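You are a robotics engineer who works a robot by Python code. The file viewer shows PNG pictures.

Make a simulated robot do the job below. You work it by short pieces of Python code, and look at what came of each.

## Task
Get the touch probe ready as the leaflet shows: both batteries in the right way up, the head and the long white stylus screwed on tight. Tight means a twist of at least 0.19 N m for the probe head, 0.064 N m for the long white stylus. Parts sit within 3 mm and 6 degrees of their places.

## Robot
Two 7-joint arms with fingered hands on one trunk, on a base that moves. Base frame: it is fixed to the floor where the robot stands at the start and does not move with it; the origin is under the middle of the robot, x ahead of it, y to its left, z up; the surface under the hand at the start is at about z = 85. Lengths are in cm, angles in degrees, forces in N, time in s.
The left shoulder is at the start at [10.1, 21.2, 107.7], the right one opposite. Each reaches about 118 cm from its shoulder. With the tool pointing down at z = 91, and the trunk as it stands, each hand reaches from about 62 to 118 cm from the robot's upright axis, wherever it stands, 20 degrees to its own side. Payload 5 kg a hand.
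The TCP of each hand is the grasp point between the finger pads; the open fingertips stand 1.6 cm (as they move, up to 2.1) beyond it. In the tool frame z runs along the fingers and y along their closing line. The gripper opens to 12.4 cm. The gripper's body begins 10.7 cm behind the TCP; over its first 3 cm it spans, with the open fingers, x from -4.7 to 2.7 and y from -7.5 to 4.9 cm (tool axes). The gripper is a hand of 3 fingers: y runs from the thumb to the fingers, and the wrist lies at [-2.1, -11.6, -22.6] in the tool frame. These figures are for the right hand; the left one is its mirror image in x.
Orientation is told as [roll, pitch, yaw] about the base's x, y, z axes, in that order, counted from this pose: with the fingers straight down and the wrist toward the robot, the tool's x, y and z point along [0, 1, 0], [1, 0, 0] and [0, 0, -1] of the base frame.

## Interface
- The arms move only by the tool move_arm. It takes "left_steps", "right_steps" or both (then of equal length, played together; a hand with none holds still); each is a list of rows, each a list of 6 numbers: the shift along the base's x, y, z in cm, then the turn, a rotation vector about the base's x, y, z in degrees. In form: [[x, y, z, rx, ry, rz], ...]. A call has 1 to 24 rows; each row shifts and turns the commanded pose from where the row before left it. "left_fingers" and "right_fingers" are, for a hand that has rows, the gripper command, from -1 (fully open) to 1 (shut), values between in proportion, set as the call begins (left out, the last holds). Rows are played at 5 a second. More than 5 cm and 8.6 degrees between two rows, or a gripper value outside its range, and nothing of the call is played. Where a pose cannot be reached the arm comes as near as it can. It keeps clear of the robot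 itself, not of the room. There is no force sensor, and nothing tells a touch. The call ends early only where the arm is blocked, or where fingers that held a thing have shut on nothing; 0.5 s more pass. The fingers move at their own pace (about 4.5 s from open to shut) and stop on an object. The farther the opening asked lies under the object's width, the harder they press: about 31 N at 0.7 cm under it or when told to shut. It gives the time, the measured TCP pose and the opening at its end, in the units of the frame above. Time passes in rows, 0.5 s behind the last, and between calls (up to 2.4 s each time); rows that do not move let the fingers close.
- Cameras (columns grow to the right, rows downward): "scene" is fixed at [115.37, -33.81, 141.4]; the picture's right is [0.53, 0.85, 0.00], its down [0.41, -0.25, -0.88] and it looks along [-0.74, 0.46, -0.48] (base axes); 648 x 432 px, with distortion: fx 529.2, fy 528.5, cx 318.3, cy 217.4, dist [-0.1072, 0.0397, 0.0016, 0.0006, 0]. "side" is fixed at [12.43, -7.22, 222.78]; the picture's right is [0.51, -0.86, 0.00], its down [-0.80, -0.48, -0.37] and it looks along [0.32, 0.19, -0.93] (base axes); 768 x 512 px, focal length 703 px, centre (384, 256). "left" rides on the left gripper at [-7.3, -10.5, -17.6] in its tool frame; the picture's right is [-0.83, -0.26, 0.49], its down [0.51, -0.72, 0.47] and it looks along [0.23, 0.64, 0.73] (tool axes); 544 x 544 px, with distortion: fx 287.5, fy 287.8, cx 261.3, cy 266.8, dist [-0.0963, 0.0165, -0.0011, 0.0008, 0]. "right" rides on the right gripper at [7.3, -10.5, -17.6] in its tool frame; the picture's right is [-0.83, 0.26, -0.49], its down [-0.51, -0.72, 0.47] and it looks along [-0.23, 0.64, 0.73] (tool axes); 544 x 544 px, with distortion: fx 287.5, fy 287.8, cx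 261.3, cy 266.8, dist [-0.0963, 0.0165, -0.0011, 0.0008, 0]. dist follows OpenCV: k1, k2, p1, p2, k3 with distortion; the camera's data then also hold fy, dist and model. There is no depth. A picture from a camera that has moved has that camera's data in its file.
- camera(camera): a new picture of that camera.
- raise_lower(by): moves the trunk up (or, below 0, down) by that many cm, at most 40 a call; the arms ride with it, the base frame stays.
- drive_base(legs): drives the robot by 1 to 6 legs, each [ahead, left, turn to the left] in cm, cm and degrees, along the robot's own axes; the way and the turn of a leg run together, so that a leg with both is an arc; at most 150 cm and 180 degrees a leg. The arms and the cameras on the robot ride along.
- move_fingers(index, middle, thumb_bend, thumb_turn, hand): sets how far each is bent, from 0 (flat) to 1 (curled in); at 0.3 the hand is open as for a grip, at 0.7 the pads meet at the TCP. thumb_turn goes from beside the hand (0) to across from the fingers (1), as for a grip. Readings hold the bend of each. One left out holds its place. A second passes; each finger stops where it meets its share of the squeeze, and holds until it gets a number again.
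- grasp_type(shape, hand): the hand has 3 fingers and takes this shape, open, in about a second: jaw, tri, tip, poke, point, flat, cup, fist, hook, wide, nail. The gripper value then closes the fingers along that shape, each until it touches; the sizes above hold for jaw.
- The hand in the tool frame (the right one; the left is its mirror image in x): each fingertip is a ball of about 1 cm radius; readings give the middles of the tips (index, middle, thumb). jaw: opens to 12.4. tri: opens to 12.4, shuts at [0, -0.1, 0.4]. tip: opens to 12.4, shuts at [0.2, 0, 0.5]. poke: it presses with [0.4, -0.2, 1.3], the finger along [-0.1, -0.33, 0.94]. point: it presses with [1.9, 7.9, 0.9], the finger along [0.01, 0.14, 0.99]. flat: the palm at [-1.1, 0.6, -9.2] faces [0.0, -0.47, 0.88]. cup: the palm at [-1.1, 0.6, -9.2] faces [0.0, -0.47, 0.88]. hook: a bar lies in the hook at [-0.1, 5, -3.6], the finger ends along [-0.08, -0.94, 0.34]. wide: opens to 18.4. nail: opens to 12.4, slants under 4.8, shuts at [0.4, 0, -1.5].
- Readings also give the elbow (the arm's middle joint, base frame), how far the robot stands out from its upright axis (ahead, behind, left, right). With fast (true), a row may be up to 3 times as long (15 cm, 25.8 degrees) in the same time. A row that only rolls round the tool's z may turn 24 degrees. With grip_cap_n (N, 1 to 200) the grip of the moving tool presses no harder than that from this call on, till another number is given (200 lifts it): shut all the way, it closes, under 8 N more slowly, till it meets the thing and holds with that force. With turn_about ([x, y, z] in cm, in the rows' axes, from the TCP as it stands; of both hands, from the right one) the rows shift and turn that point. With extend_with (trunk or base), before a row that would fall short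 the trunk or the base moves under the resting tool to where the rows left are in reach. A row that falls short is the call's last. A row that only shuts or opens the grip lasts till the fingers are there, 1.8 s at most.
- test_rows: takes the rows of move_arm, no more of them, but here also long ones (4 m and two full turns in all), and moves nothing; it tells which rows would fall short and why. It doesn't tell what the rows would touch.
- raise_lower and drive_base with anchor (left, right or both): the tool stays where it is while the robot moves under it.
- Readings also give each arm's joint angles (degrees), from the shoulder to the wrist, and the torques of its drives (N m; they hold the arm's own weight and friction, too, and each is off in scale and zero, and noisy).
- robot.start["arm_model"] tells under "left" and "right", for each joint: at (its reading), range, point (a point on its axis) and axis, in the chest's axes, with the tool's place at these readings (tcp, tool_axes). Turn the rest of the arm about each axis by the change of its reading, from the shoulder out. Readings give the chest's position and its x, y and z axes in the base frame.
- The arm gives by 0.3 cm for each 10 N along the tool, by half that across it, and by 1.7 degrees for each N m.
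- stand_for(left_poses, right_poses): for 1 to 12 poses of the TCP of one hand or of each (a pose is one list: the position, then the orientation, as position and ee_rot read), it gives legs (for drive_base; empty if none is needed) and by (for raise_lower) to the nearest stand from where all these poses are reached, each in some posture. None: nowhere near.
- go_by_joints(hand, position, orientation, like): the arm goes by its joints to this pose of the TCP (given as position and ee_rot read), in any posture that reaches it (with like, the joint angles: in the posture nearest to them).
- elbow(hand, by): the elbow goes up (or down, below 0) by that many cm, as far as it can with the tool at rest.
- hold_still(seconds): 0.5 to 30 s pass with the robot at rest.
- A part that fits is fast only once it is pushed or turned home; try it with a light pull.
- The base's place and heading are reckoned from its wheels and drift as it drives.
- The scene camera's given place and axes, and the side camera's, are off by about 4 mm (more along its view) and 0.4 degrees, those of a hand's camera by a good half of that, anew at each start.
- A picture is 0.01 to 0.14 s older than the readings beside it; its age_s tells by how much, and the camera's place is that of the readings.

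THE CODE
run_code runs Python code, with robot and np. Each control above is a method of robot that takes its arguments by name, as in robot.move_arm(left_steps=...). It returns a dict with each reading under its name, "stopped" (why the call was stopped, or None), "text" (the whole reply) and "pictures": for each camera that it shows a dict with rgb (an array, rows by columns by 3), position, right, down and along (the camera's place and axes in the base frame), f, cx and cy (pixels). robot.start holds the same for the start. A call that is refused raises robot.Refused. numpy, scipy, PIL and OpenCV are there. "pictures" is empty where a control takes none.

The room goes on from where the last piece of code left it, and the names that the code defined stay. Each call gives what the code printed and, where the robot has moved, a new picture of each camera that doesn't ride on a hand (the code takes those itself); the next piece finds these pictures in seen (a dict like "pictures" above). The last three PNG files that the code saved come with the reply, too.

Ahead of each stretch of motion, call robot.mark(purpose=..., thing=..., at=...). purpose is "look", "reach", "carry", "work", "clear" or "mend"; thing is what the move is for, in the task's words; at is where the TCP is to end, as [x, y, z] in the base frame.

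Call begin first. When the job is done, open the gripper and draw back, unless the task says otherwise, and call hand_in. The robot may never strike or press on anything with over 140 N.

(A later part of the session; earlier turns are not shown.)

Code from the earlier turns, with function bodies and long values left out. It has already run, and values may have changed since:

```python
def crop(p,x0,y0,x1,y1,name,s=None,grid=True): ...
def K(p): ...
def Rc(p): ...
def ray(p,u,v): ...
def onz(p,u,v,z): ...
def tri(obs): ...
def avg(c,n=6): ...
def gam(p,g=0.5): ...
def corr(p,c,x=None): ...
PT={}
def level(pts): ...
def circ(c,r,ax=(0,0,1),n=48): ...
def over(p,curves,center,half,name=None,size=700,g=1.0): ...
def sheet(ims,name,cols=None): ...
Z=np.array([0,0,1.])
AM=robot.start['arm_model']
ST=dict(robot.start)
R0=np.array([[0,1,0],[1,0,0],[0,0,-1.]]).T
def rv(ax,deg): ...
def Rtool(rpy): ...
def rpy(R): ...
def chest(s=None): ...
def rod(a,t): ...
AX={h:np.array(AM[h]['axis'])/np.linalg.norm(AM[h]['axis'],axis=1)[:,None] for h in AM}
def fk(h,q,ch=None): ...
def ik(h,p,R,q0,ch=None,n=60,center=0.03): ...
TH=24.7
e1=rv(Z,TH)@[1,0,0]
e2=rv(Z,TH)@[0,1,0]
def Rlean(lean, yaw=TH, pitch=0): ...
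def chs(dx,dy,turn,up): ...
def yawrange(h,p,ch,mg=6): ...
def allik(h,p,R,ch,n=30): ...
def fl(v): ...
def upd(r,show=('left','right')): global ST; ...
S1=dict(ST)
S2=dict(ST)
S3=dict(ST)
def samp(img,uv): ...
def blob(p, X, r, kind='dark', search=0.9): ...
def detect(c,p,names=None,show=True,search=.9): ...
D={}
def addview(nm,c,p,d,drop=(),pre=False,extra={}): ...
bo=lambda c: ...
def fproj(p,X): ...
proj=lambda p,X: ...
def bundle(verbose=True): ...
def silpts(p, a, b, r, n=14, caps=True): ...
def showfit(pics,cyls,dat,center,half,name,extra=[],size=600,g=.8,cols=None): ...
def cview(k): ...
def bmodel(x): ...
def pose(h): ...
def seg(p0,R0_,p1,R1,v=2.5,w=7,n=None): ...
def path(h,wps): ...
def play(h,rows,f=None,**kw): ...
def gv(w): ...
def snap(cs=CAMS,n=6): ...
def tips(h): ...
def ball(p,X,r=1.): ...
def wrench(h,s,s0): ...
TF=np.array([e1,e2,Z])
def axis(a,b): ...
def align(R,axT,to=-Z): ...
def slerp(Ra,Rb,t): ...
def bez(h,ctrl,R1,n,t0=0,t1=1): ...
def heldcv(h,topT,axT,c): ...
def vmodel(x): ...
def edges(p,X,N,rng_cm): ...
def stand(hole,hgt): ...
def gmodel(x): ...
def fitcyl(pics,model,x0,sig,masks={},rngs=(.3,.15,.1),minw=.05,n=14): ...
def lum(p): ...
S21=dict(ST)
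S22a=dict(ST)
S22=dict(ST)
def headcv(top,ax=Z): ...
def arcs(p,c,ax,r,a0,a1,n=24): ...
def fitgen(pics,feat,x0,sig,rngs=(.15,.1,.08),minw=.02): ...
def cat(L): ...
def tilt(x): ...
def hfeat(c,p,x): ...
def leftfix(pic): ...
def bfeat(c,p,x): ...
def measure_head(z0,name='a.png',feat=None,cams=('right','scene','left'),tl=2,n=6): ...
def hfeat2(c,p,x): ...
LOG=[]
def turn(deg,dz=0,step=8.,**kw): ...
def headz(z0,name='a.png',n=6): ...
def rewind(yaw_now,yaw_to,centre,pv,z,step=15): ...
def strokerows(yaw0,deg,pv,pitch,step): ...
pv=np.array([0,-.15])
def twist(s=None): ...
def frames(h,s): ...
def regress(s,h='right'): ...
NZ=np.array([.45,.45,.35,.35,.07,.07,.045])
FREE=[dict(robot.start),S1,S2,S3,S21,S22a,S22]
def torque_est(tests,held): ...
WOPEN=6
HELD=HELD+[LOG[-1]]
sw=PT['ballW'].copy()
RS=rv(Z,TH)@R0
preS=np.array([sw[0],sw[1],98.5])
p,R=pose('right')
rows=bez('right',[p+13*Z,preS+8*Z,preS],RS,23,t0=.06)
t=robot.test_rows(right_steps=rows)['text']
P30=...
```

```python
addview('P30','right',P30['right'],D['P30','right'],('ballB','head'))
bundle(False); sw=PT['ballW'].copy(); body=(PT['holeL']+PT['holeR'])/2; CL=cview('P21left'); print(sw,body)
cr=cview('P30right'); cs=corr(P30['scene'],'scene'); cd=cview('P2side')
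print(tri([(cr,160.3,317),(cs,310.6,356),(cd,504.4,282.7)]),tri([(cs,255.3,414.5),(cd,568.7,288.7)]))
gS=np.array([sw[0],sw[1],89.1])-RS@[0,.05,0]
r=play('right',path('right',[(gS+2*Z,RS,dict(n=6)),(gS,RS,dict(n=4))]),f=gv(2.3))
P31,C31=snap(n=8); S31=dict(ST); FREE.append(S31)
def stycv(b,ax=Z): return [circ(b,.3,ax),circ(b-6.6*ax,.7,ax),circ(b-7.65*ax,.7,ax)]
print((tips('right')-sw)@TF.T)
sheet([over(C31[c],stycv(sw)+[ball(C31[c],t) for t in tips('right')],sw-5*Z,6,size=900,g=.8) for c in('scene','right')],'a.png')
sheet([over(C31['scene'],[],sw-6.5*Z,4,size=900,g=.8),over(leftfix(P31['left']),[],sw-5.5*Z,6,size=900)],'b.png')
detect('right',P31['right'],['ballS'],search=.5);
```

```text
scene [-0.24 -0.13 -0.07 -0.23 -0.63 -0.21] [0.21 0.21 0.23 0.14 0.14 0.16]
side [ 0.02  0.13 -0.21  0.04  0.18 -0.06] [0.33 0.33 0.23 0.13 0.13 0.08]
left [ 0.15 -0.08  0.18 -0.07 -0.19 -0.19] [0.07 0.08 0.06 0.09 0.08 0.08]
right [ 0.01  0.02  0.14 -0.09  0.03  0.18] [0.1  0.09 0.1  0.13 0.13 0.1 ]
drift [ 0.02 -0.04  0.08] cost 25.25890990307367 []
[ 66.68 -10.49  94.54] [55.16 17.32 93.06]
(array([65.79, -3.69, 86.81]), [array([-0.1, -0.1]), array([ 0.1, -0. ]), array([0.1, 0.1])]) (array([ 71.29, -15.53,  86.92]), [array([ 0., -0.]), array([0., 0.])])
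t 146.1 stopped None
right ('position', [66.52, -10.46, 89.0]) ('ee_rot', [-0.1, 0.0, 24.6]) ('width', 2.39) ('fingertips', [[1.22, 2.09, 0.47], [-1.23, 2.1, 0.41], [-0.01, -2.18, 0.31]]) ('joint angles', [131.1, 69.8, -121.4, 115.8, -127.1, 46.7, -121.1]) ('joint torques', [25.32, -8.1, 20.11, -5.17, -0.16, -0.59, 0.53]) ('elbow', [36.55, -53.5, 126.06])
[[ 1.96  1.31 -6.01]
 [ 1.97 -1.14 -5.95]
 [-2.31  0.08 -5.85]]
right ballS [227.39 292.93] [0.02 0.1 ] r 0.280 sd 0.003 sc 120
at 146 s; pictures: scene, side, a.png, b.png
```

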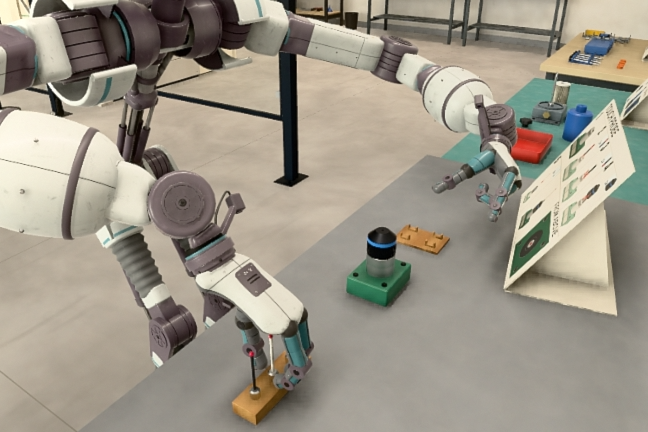

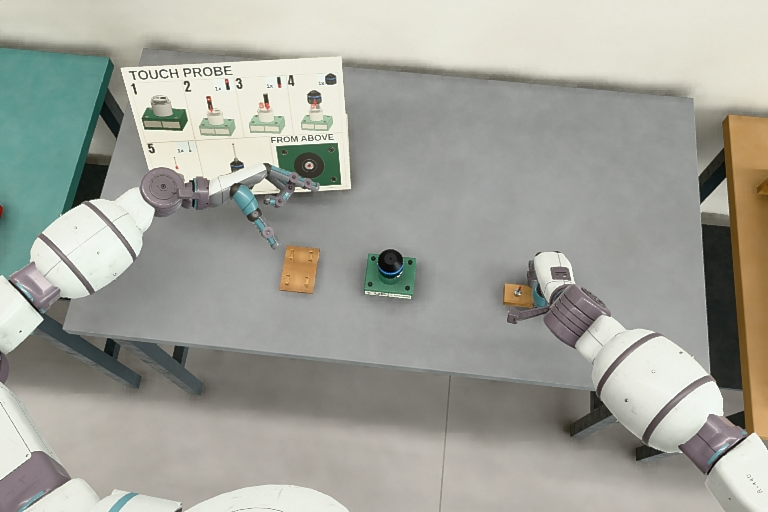

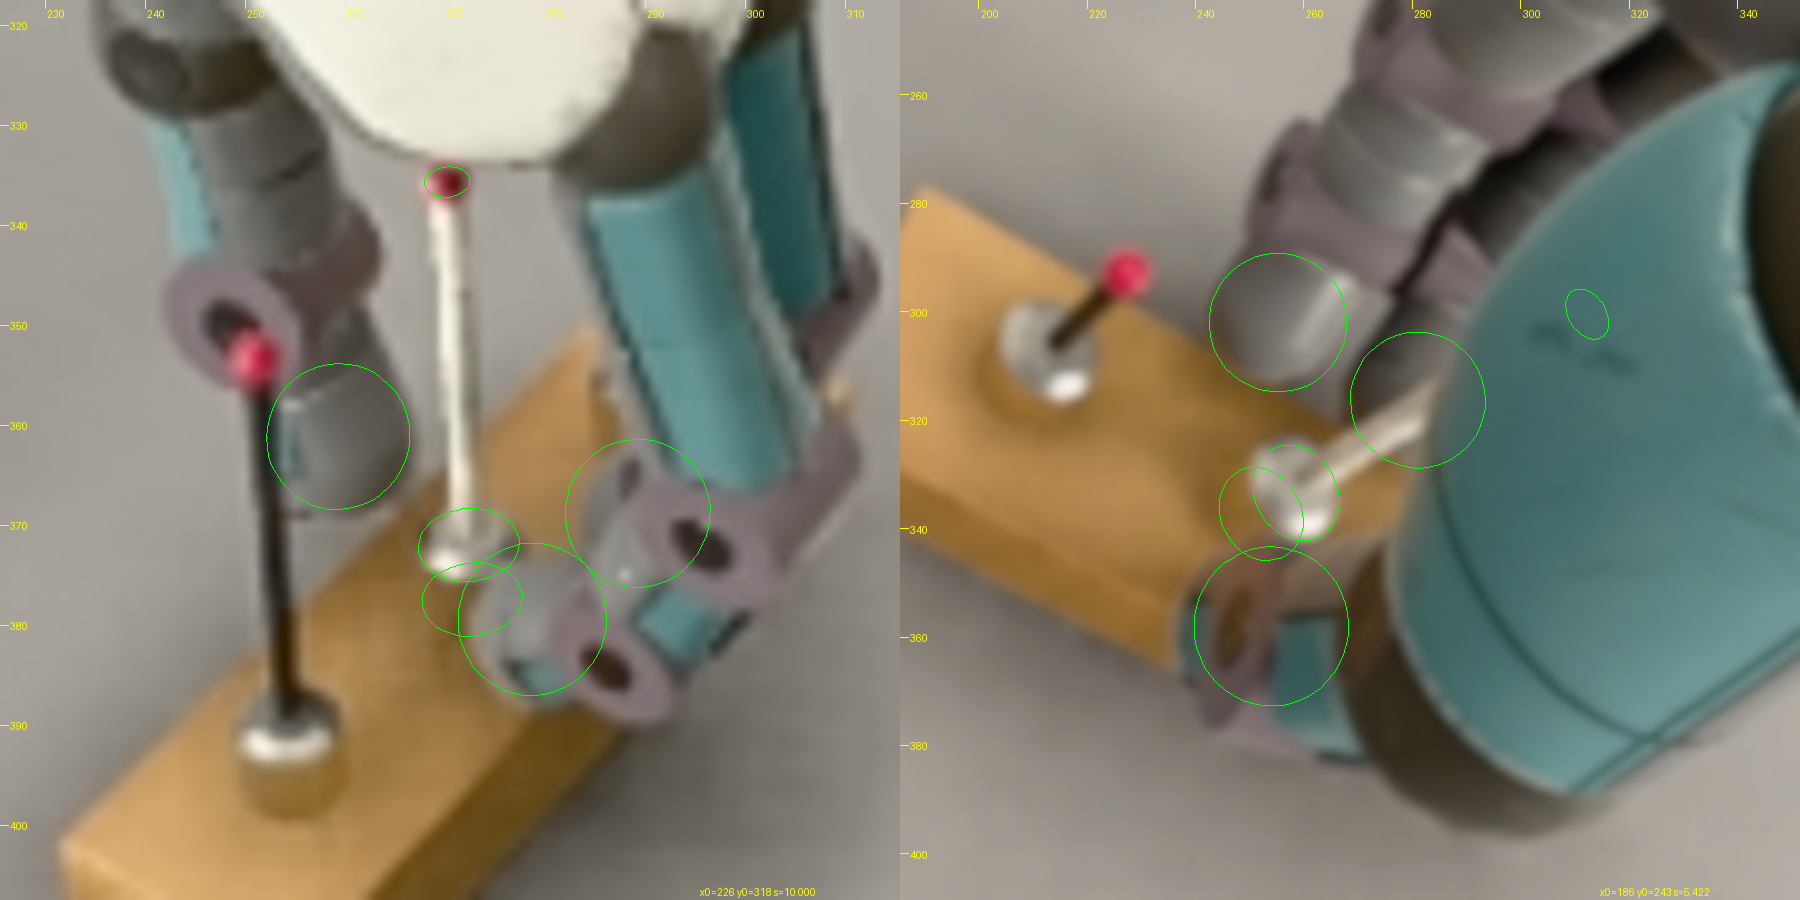

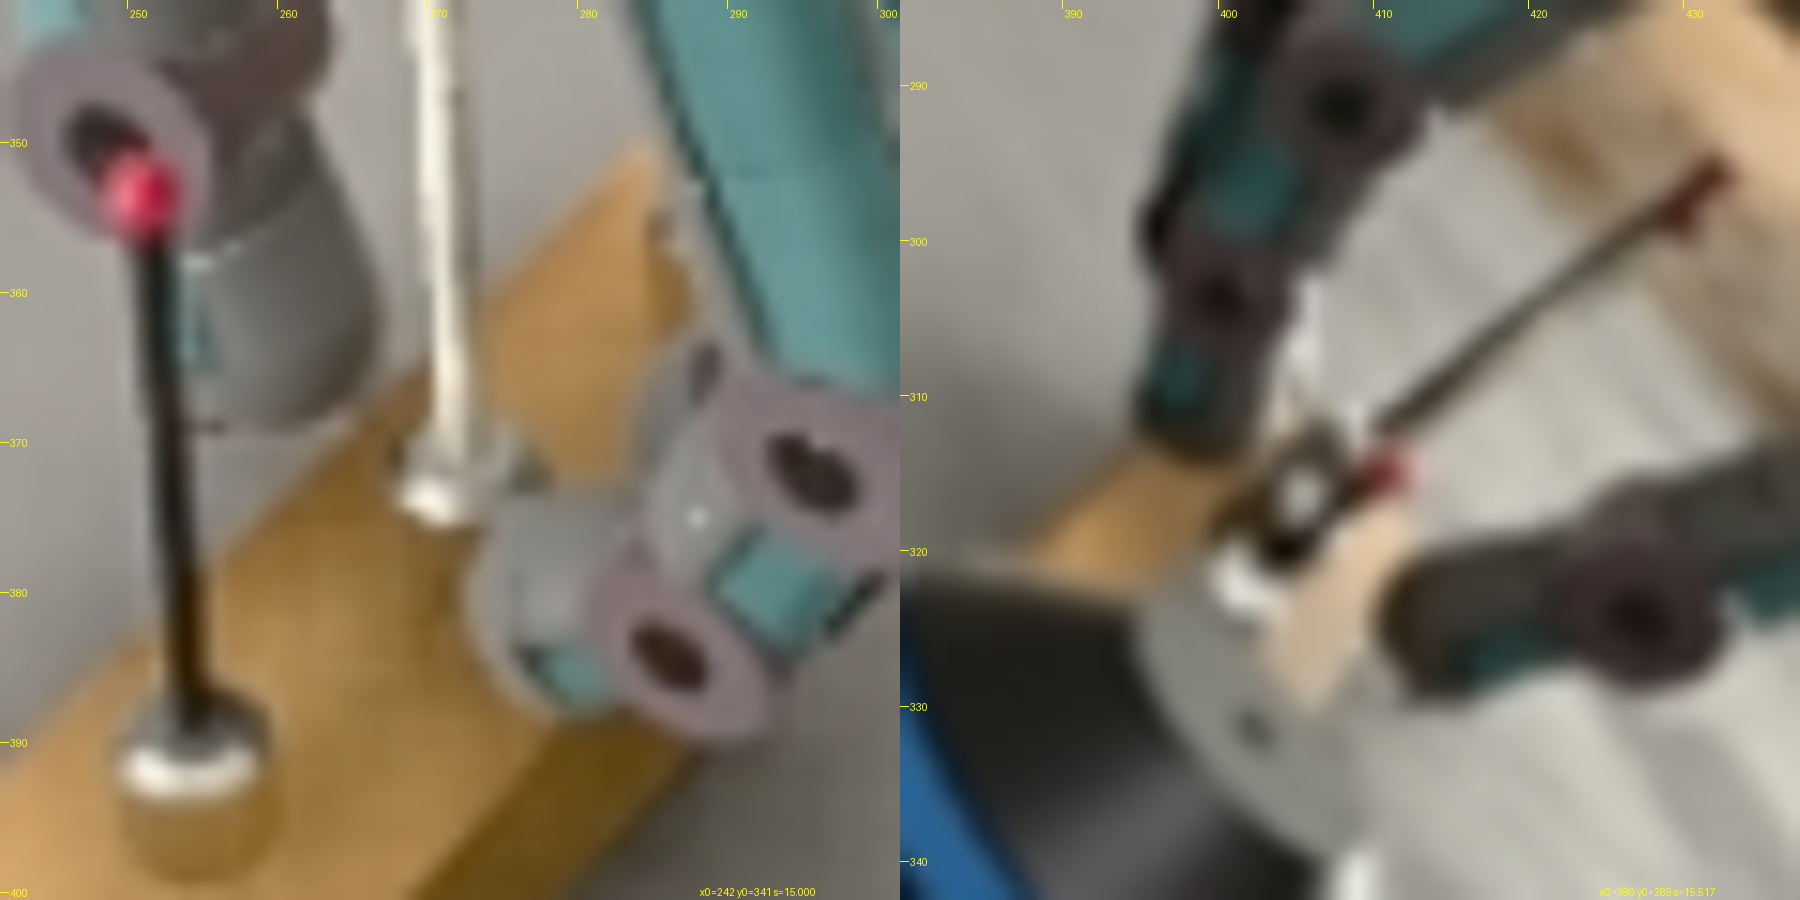

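```python
r=play('right',[[.08,0.,-.22,0,0,0],[0,0,-.18,0,0,0],[0,0,-.12,0,0,0]])
F,_=wrench('right',ST,S31); print(F); S32=dict(ST)
if np.linalg.norm(F)<3:
    r=play('right',[[0]*6]*2,f=1,grip_cap_n=6); print(wrench('right',ST,S31),ST['right_bend'])
P33,C33=snap(n=8); S33=dict(ST); print((tips('right')-sw)@TF.T)
sheet([over(C33[c],stycv(sw)+[ball(C33[c],t) for t in tips('right')],sw-5*Z,6,size=900,g=.8) for c in('scene','right')],'a.png')
sheet([over(C33['right'],[],sw-6.5*Z,3.5,size=900,g=.8),over(leftfix(P33['left']),[],sw-5.5*Z,6,size=900)],'b.png')
detect('scene',P33['scene'],['ballW','ballB'],search=.9);
```

```text
t 146.9 stopped None
right ('position', [66.63, -10.56, 88.58]) ('ee_rot', [-0.1, 0.0, 24.6]) ('width', 2.39) ('fingertips', [[1.22, 2.09, 0.47], [-1.23, 2.1, 0.41], [-0.01, -2.18, 0.31]]) ('joint angles', [130.5, 69.6, -121.4, 115.6, -127.6, 46.3, -120.8]) ('joint torques', [25.51, -8.0, 20.06, -4.87, -0.17, -0.53, 0.49]) ('elbow', [36.72, -53.59, 126.07])
[ 0.49  0.42 -0.53]
t 148.7 stopped None
right ('position', [66.63, -10.57, 88.61]) ('ee_rot', [-0.1, 0.1, 24.6]) ('width', 1.24) ('fingertips', [[1.3, 2.02, 0.47], [-1.23, 1.01, 0.37], [-0.03, -1.56, 0.24]]) ('joint angles', [130.5, 69.6, -121.4, 115.5, -127.5, 46.3, -120.9]) ('joint torques', [25.98, -7.47, 20.1, -5.38, -0.12, -0.58, 0.44]) ('elbow', [36.72, -53.59, 126.07])
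(array([ 0.36,  0.54, -0.72]), array([ 0.39,  0.38, -0.16, -0.21,  0.05, -0.07, -0.08])) [0.63, 0.7, 0.66, 1.0]
[[ 1.95  1.24 -6.4 ]
 [ 0.93 -1.29 -6.3 ]
 [-1.64 -0.08 -6.17]]
scene ballW [269.26 338.54] [ 0.13 -0.37] r 0.302 sd 0.030 sc 2
scene ballB [250.88 353.57] [ 0.02 -0.01] r 0.301 sd 0.007 sc 78
at 149 s; pictures: scene, side, a.png, b.png
```

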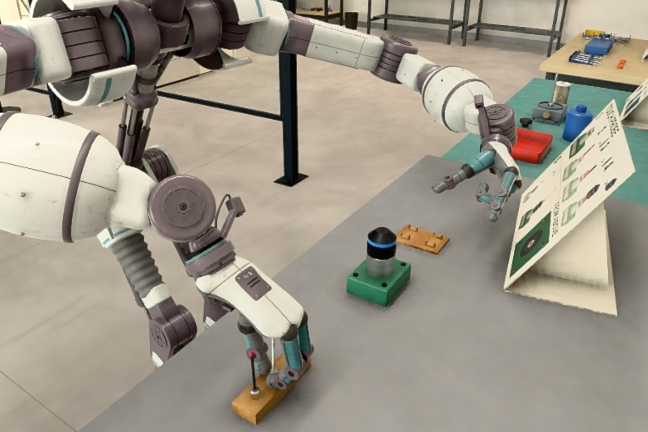

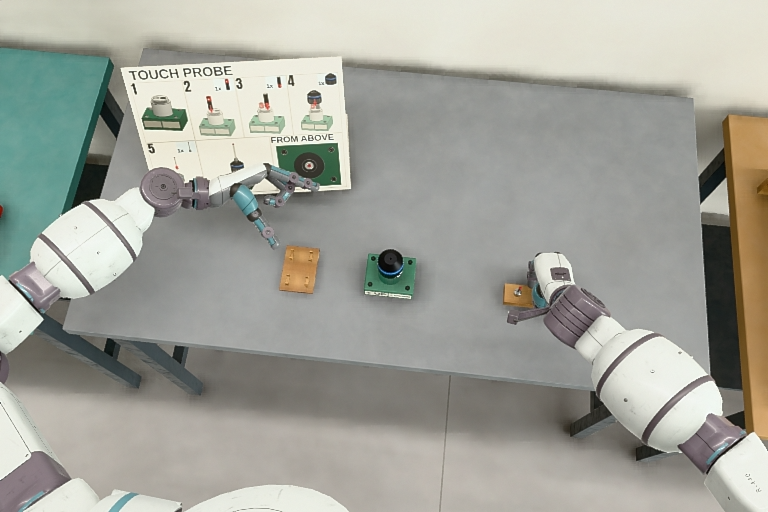

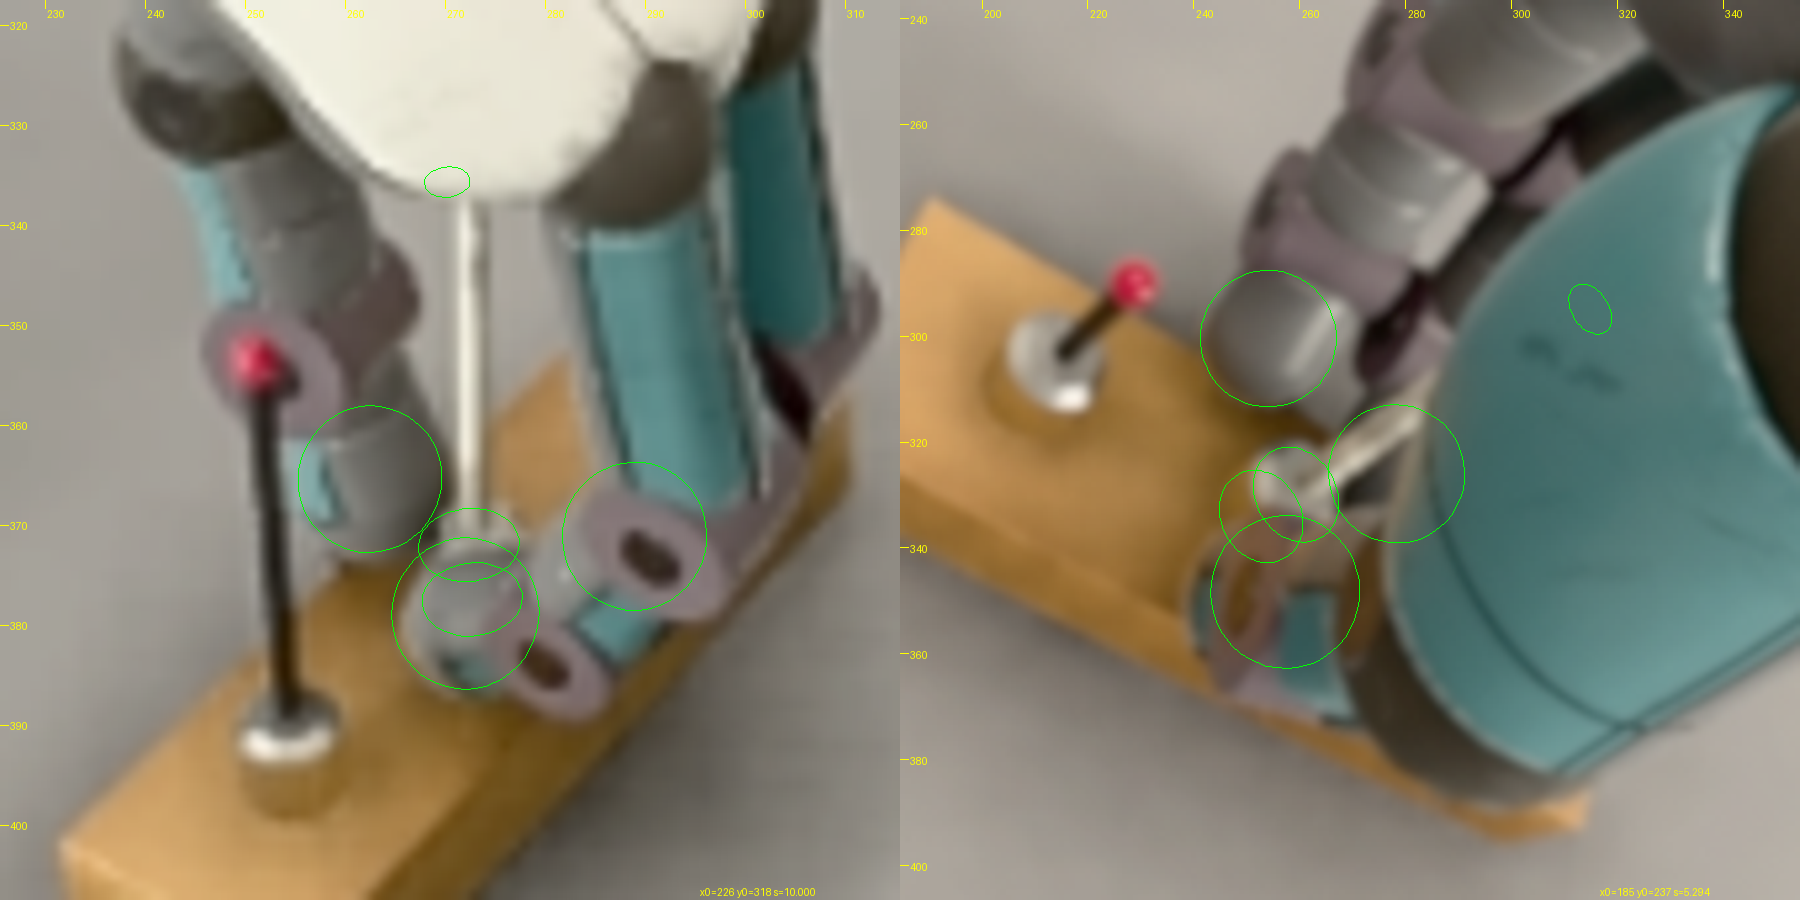

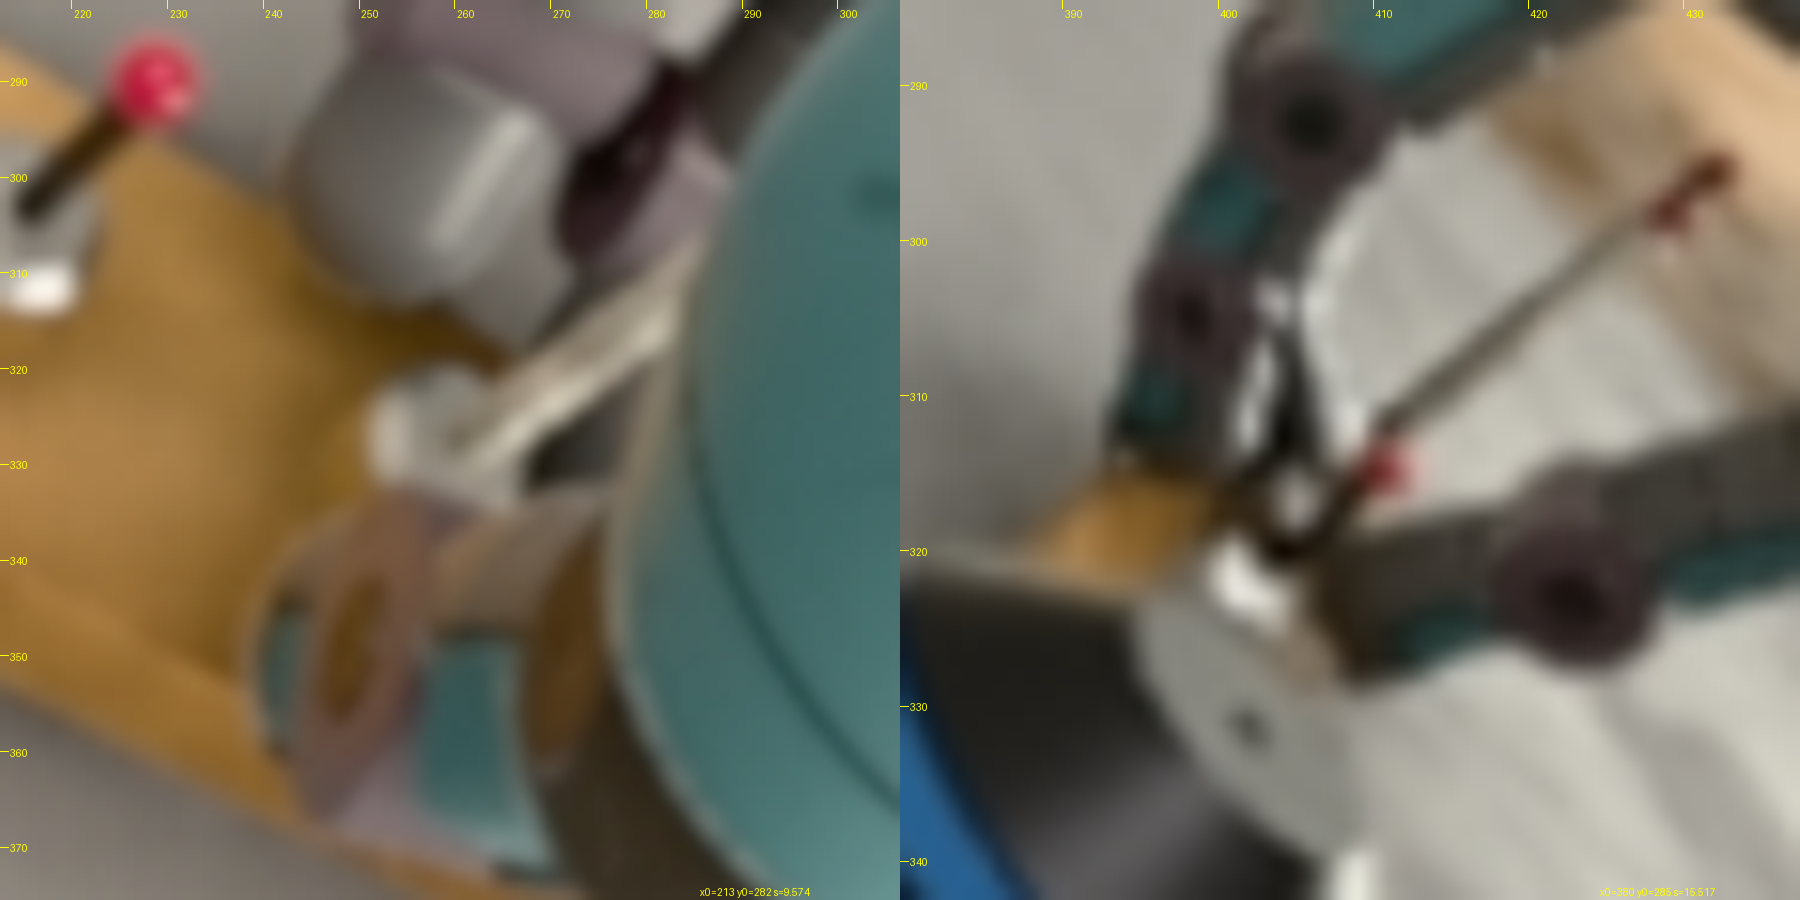

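```python
r=play('right',[[*fl(-.13*e1+.1*Z),0,0,0]]+[[0]*6]*4,f=1,grip_cap_n=6); print(wrench('right',ST,S31),ST['right_bend'])
P34,C34=snap(n=8); S34=dict(ST); print((tips('right')-sw)@TF.T)
sheet([over(C34['scene'],stycv(sw),sw-5*Z,6,size=660,g=.8),over(C34['right'],[],sw-6.5*Z,3.5,size=660,g=.8),over(leftfix(P34['left']),[],sw-5.5*Z,6,size=660)],'a.png')
```

```text
t 149.8 stopped None
right ('position', [66.55, -10.42, 88.73]) ('ee_rot', [-0.1, 0.0, 24.6]) ('width', 1.21) ('fingertips', [[1.3, 2.02, 0.47], [-1.22, 0.85, 0.4], [0.08, -1.52, 0.35]]) ('joint angles', [132.6, 69.6, -123.2, 116.0, -127.3, 46.1, -120.5]) ('joint torques', [25.31, -8.98, 19.63, -4.86, -0.07, -0.46, 0.44]) ('elbow', [36.45, -53.49, 126.33])
(array([0.68, 0.38, 0.19]), array([ 0.37, -1.05, -0.1 ,  0.1 , -0.02,  0.02, -0.07])) [0.63, 0.7, 0.66, 1.0]
[[ 1.94  1.41 -6.28]
 [ 0.76 -1.11 -6.21]
 [-1.61  0.2  -6.16]]
at 150 s; pictures: scene, side, a.png
```

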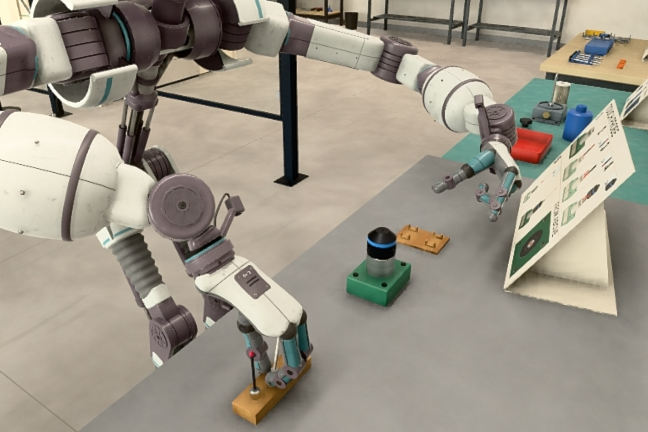

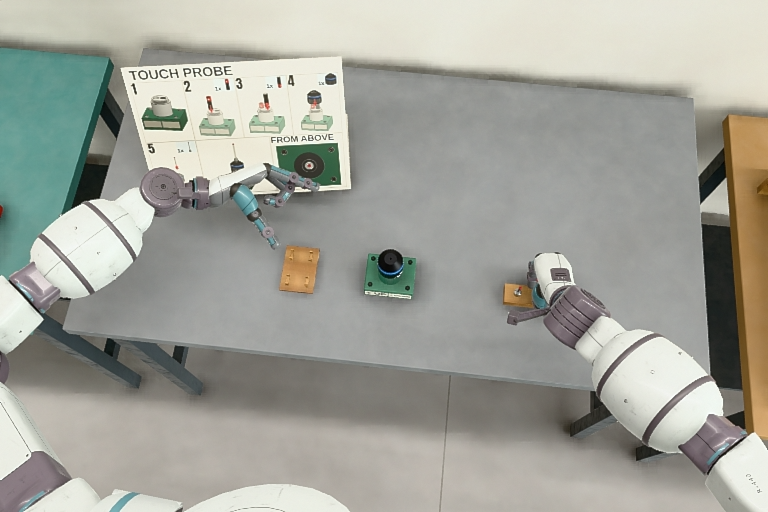

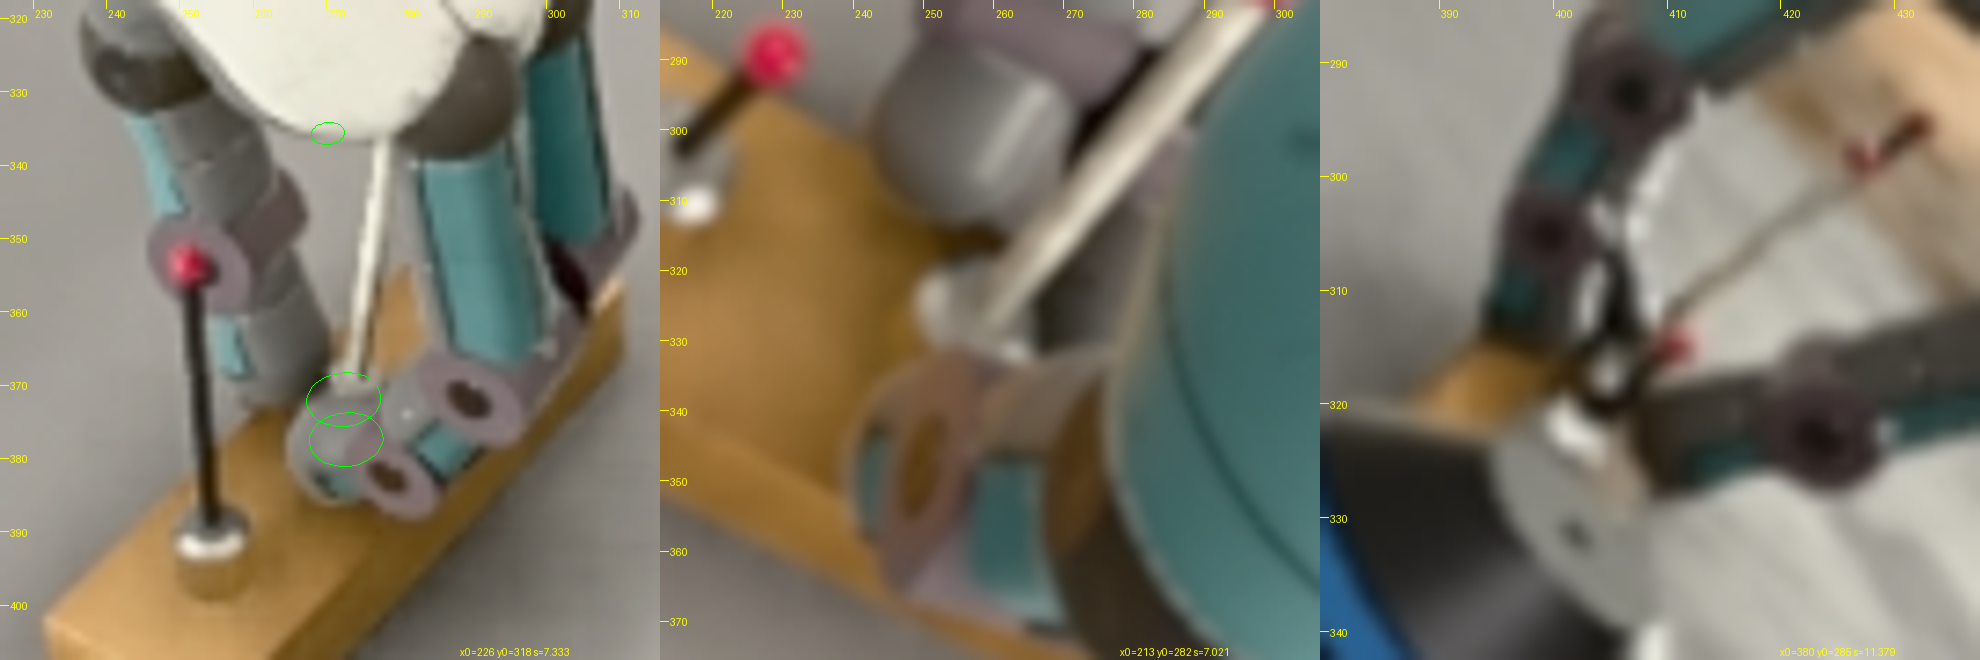

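```python
robot.mark(purpose='mend',thing='long white stylus',at=fl(pose('right')[0]-.15*e1))
r=play('right',[[0]*6],f=gv(2.0))
r=play('right',[[*fl(-.16*e1-.05*e2),0,0,0]])
P35,C35=snap(n=8); S35=dict(ST); print((tips('right')-sw)@TF.T,wrench('right',ST,S31))
sheet([over(C35['scene'],stycv(sw),sw-5*Z,6,size=660,g=.8),over(C35['right'],stycv(sw)+[ball(C35['right'],t) for t in tips('right')],sw-6.5*Z,3.5,size=660,g=.8),over(leftfix(P35['left']),[],sw-5.5*Z,6,size=660)],'a.png')
detect('right',P35['right'],['ballS'],search=.5);
```

```text
t 150.6 stopped None
right ('position', [66.55, -10.4, 88.72]) ('ee_rot', [-0.1, 0.0, 24.6]) ('width', 1.77) ('fingertips', [[1.12, 1.95, 0.5], [-1.3, 1.96, 0.44], [0.04, -2.1, 0.35]]) ('joint angles', [132.6, 69.6, -123.2, 116.0, -127.3, 46.1, -120.5]) ('joint torques', [25.32, -8.87, 19.63, -4.98, -0.13, -0.46, 0.46]) ('elbow', [36.45, -53.49, 126.33])
t 151.2 stopped None
right ('position', [66.47, -10.51, 88.7]) ('ee_rot', [-0.1, 0.0, 24.6]) ('width', 1.88) ('fingertips', [[1.12, 1.95, 0.5], [-1.17, 2.01, 0.5], [-0.06, -2.03, 0.34]]) ('joint angles', [132.6, 69.8, -123.2, 116.2, -127.5, 46.2, -120.4]) ('joint torques', [24.91, -8.1, 20.23, -4.85, -0.22, -0.48, 0.48]) ('elbow', [36.47, -53.6, 126.22])
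[[ 1.76  1.18 -6.34]
 [ 1.81 -1.11 -6.34]
 [-2.23  0.01 -6.18]] (array([ 0.34,  0.5 , -0.38]), array([-0.48, -0.23,  0.14,  0.33, -0.07,  0.02, -0.03]))
right ballS [230.5  288.13] [0.01 0.05] r 0.284 sd 0.004 sc 114
at 151 s; pictures: scene, side, a.png
```

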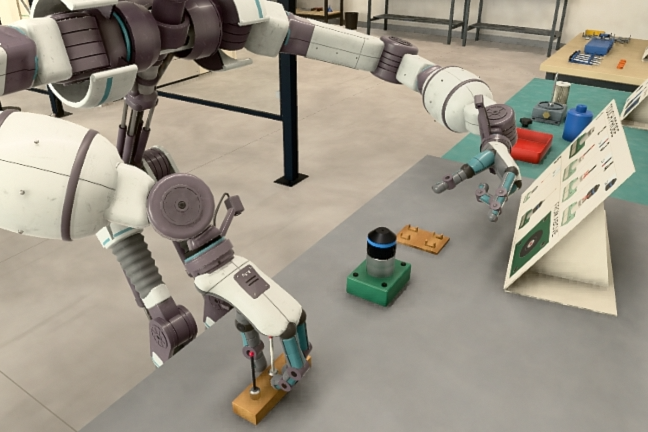

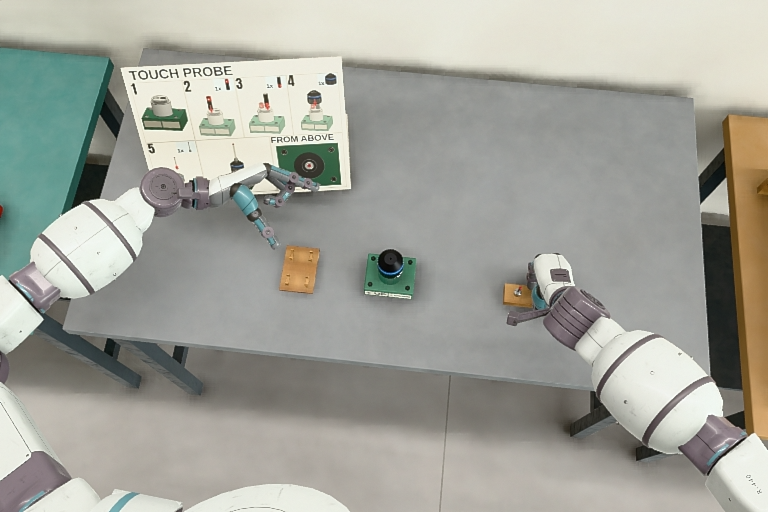

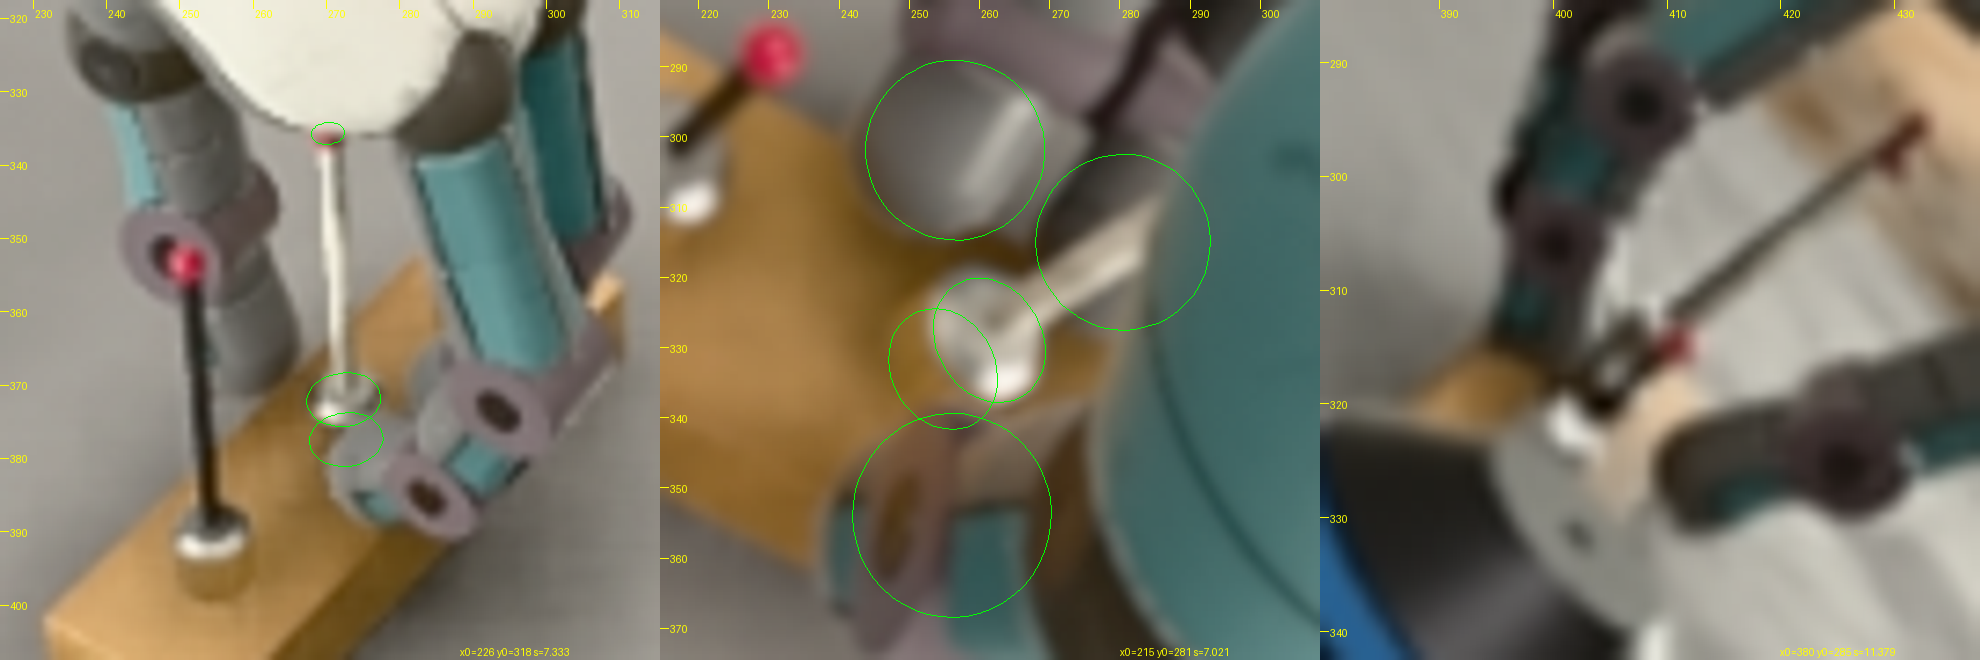

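```python
r=play('right',[[0]*6]*2,f=1,grip_cap_n=6); print(wrench('right',ST,S31),ST['right_bend'])
P36,C36=snap(n=8); S36=dict(ST); print((tips('right')-sw)@TF.T)
sheet([over(C36['scene'],stycv(sw),sw-5*Z,6,size=660,g=.8),over(C36['right'],[],sw-6.5*Z,3.5,size=660,g=.8),over(leftfix(P36['left']),[],sw-5.5*Z,6,size=660)],'a.png')
```

```text
t 153.1 stopped None
right ('position', [66.48, -10.5, 88.71]) ('ee_rot', [-0.1, 0.0, 24.6]) ('width', 0.37) ('fingertips', [[1.2, 1.04, 0.51], [-1.24, 1.28, 0.49], [0.09, -1.34, 0.24]]) ('joint angles', [132.6, 69.7, -123.2, 116.2, -127.4, 46.2, -120.4]) ('joint torques', [25.45, -8.17, 19.67, -5.07, -0.11, -0.43, 0.45]) ('elbow', [36.47, -53.6, 126.22])
(array([ 0.59,  0.71, -0.08]), array([ 0.35, -0.41, -0.14,  0.05, -0.01, -0.  , -0.05])) [0.7, 0.68, 0.68, 1.0]
[[ 0.86  1.27 -6.34]
 [ 1.09 -1.17 -6.32]
 [-1.52  0.16 -6.07]]
at 153 s; pictures: scene, side, a.png
```

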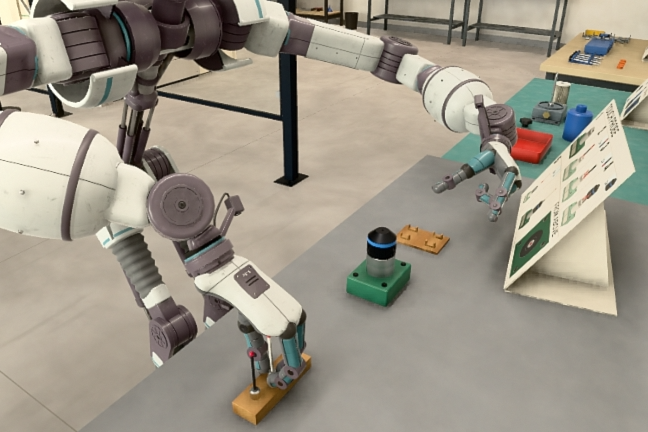

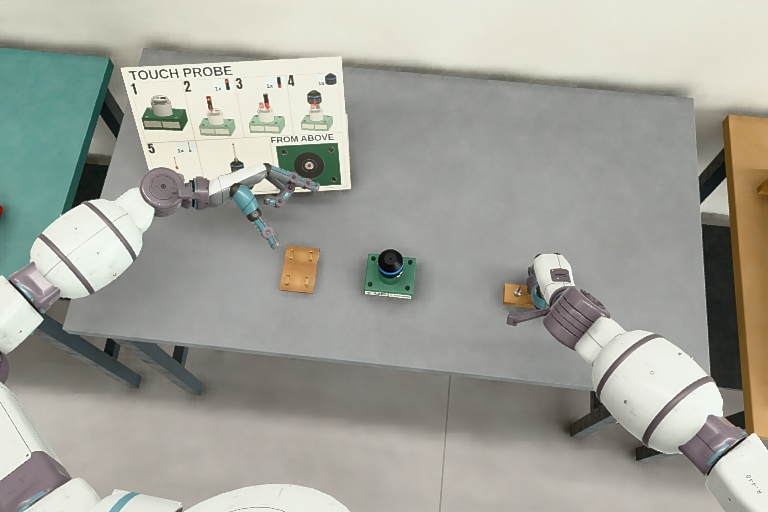

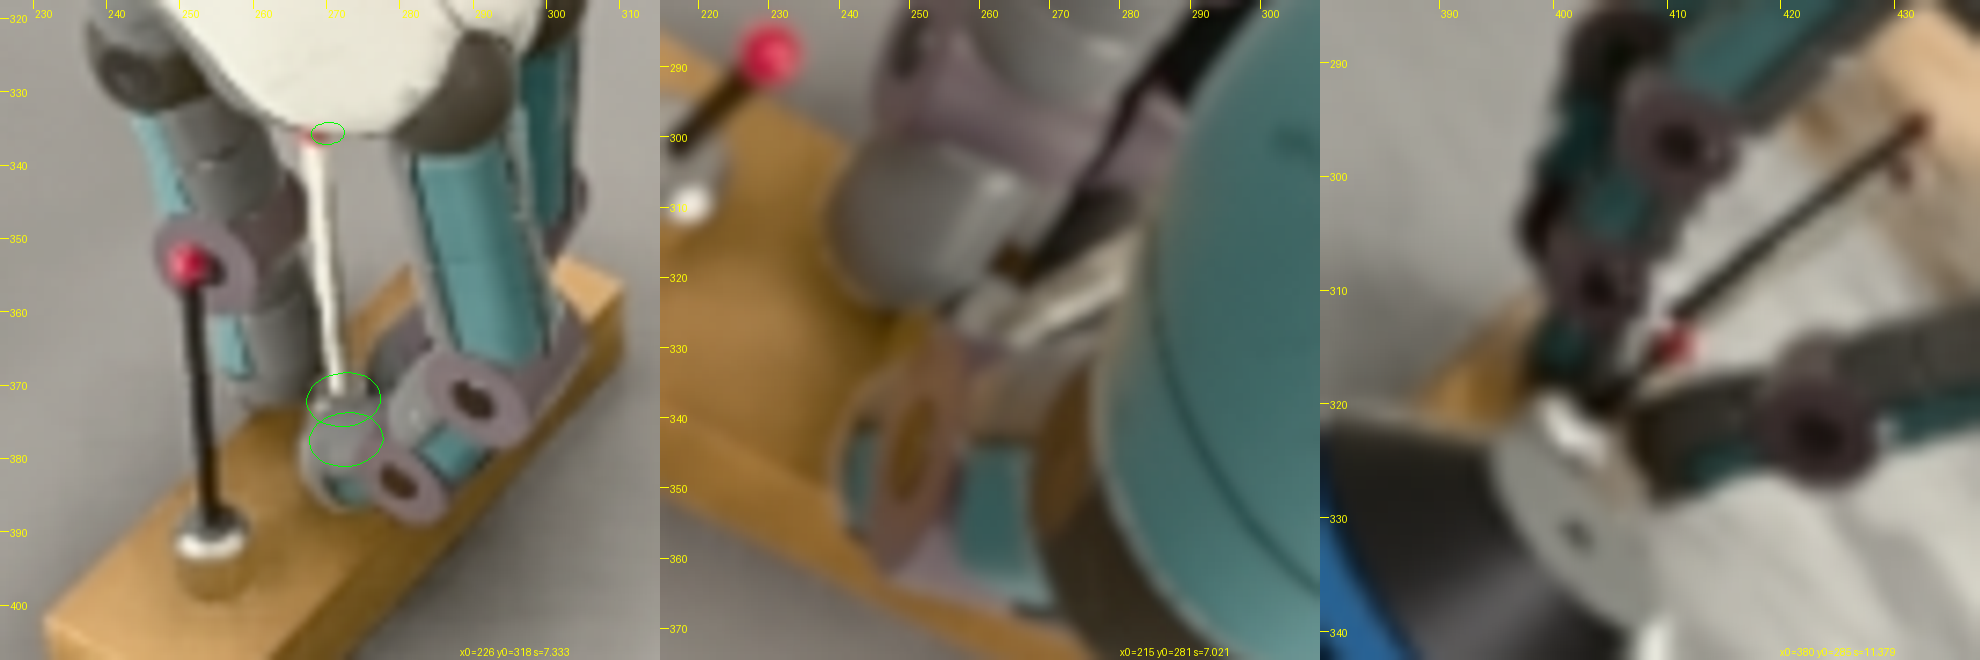

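```python
robot.mark(purpose='carry',thing='long white stylus',at=fl([body[0],body[1],98.6]))
r=play('right',[[0,0,.14,0,0,0]]*3); print(wrench('right',ST,S31),ST['right_bend'])
P37,C37=snap(n=8); S37=dict(ST)
sheet([over(C37['scene'],stycv(sw),sw-5*Z,6,size=660,g=.8),over(C37['right'],[],sw-6.1*Z,3.5,size=660,g=.8),over(leftfix(P37['left']),[],sw-5.5*Z,6,size=660)],'a.png')
```

```text
t 153.9 stopped None
right ('position', [66.5, -10.5, 89.05]) ('ee_rot', [-0.1, 0.0, 24.6]) ('width', 0.34) ('fingertips', [[1.2, 1.04, 0.51], [-1.24, 1.28, 0.49], [0.06, -1.23, 0.42]]) ('joint angles', [132.9, 69.9, -123.1, 116.2, -127.0, 46.4, -120.9]) ('joint torques', [25.65, -8.13, 20.03, -5.12, -0.13, -0.46, 0.43]) ('elbow', [36.39, -53.78, 126.49])
(array([ 0.64,  0.79, -0.67]), array([ 0.21, -0.39, -0.06,  0.01,  0.  , -0.01, -0.07])) [0.7, 0.68, 0.69, 1.0]
at 154 s; pictures: scene, side, a.png
```

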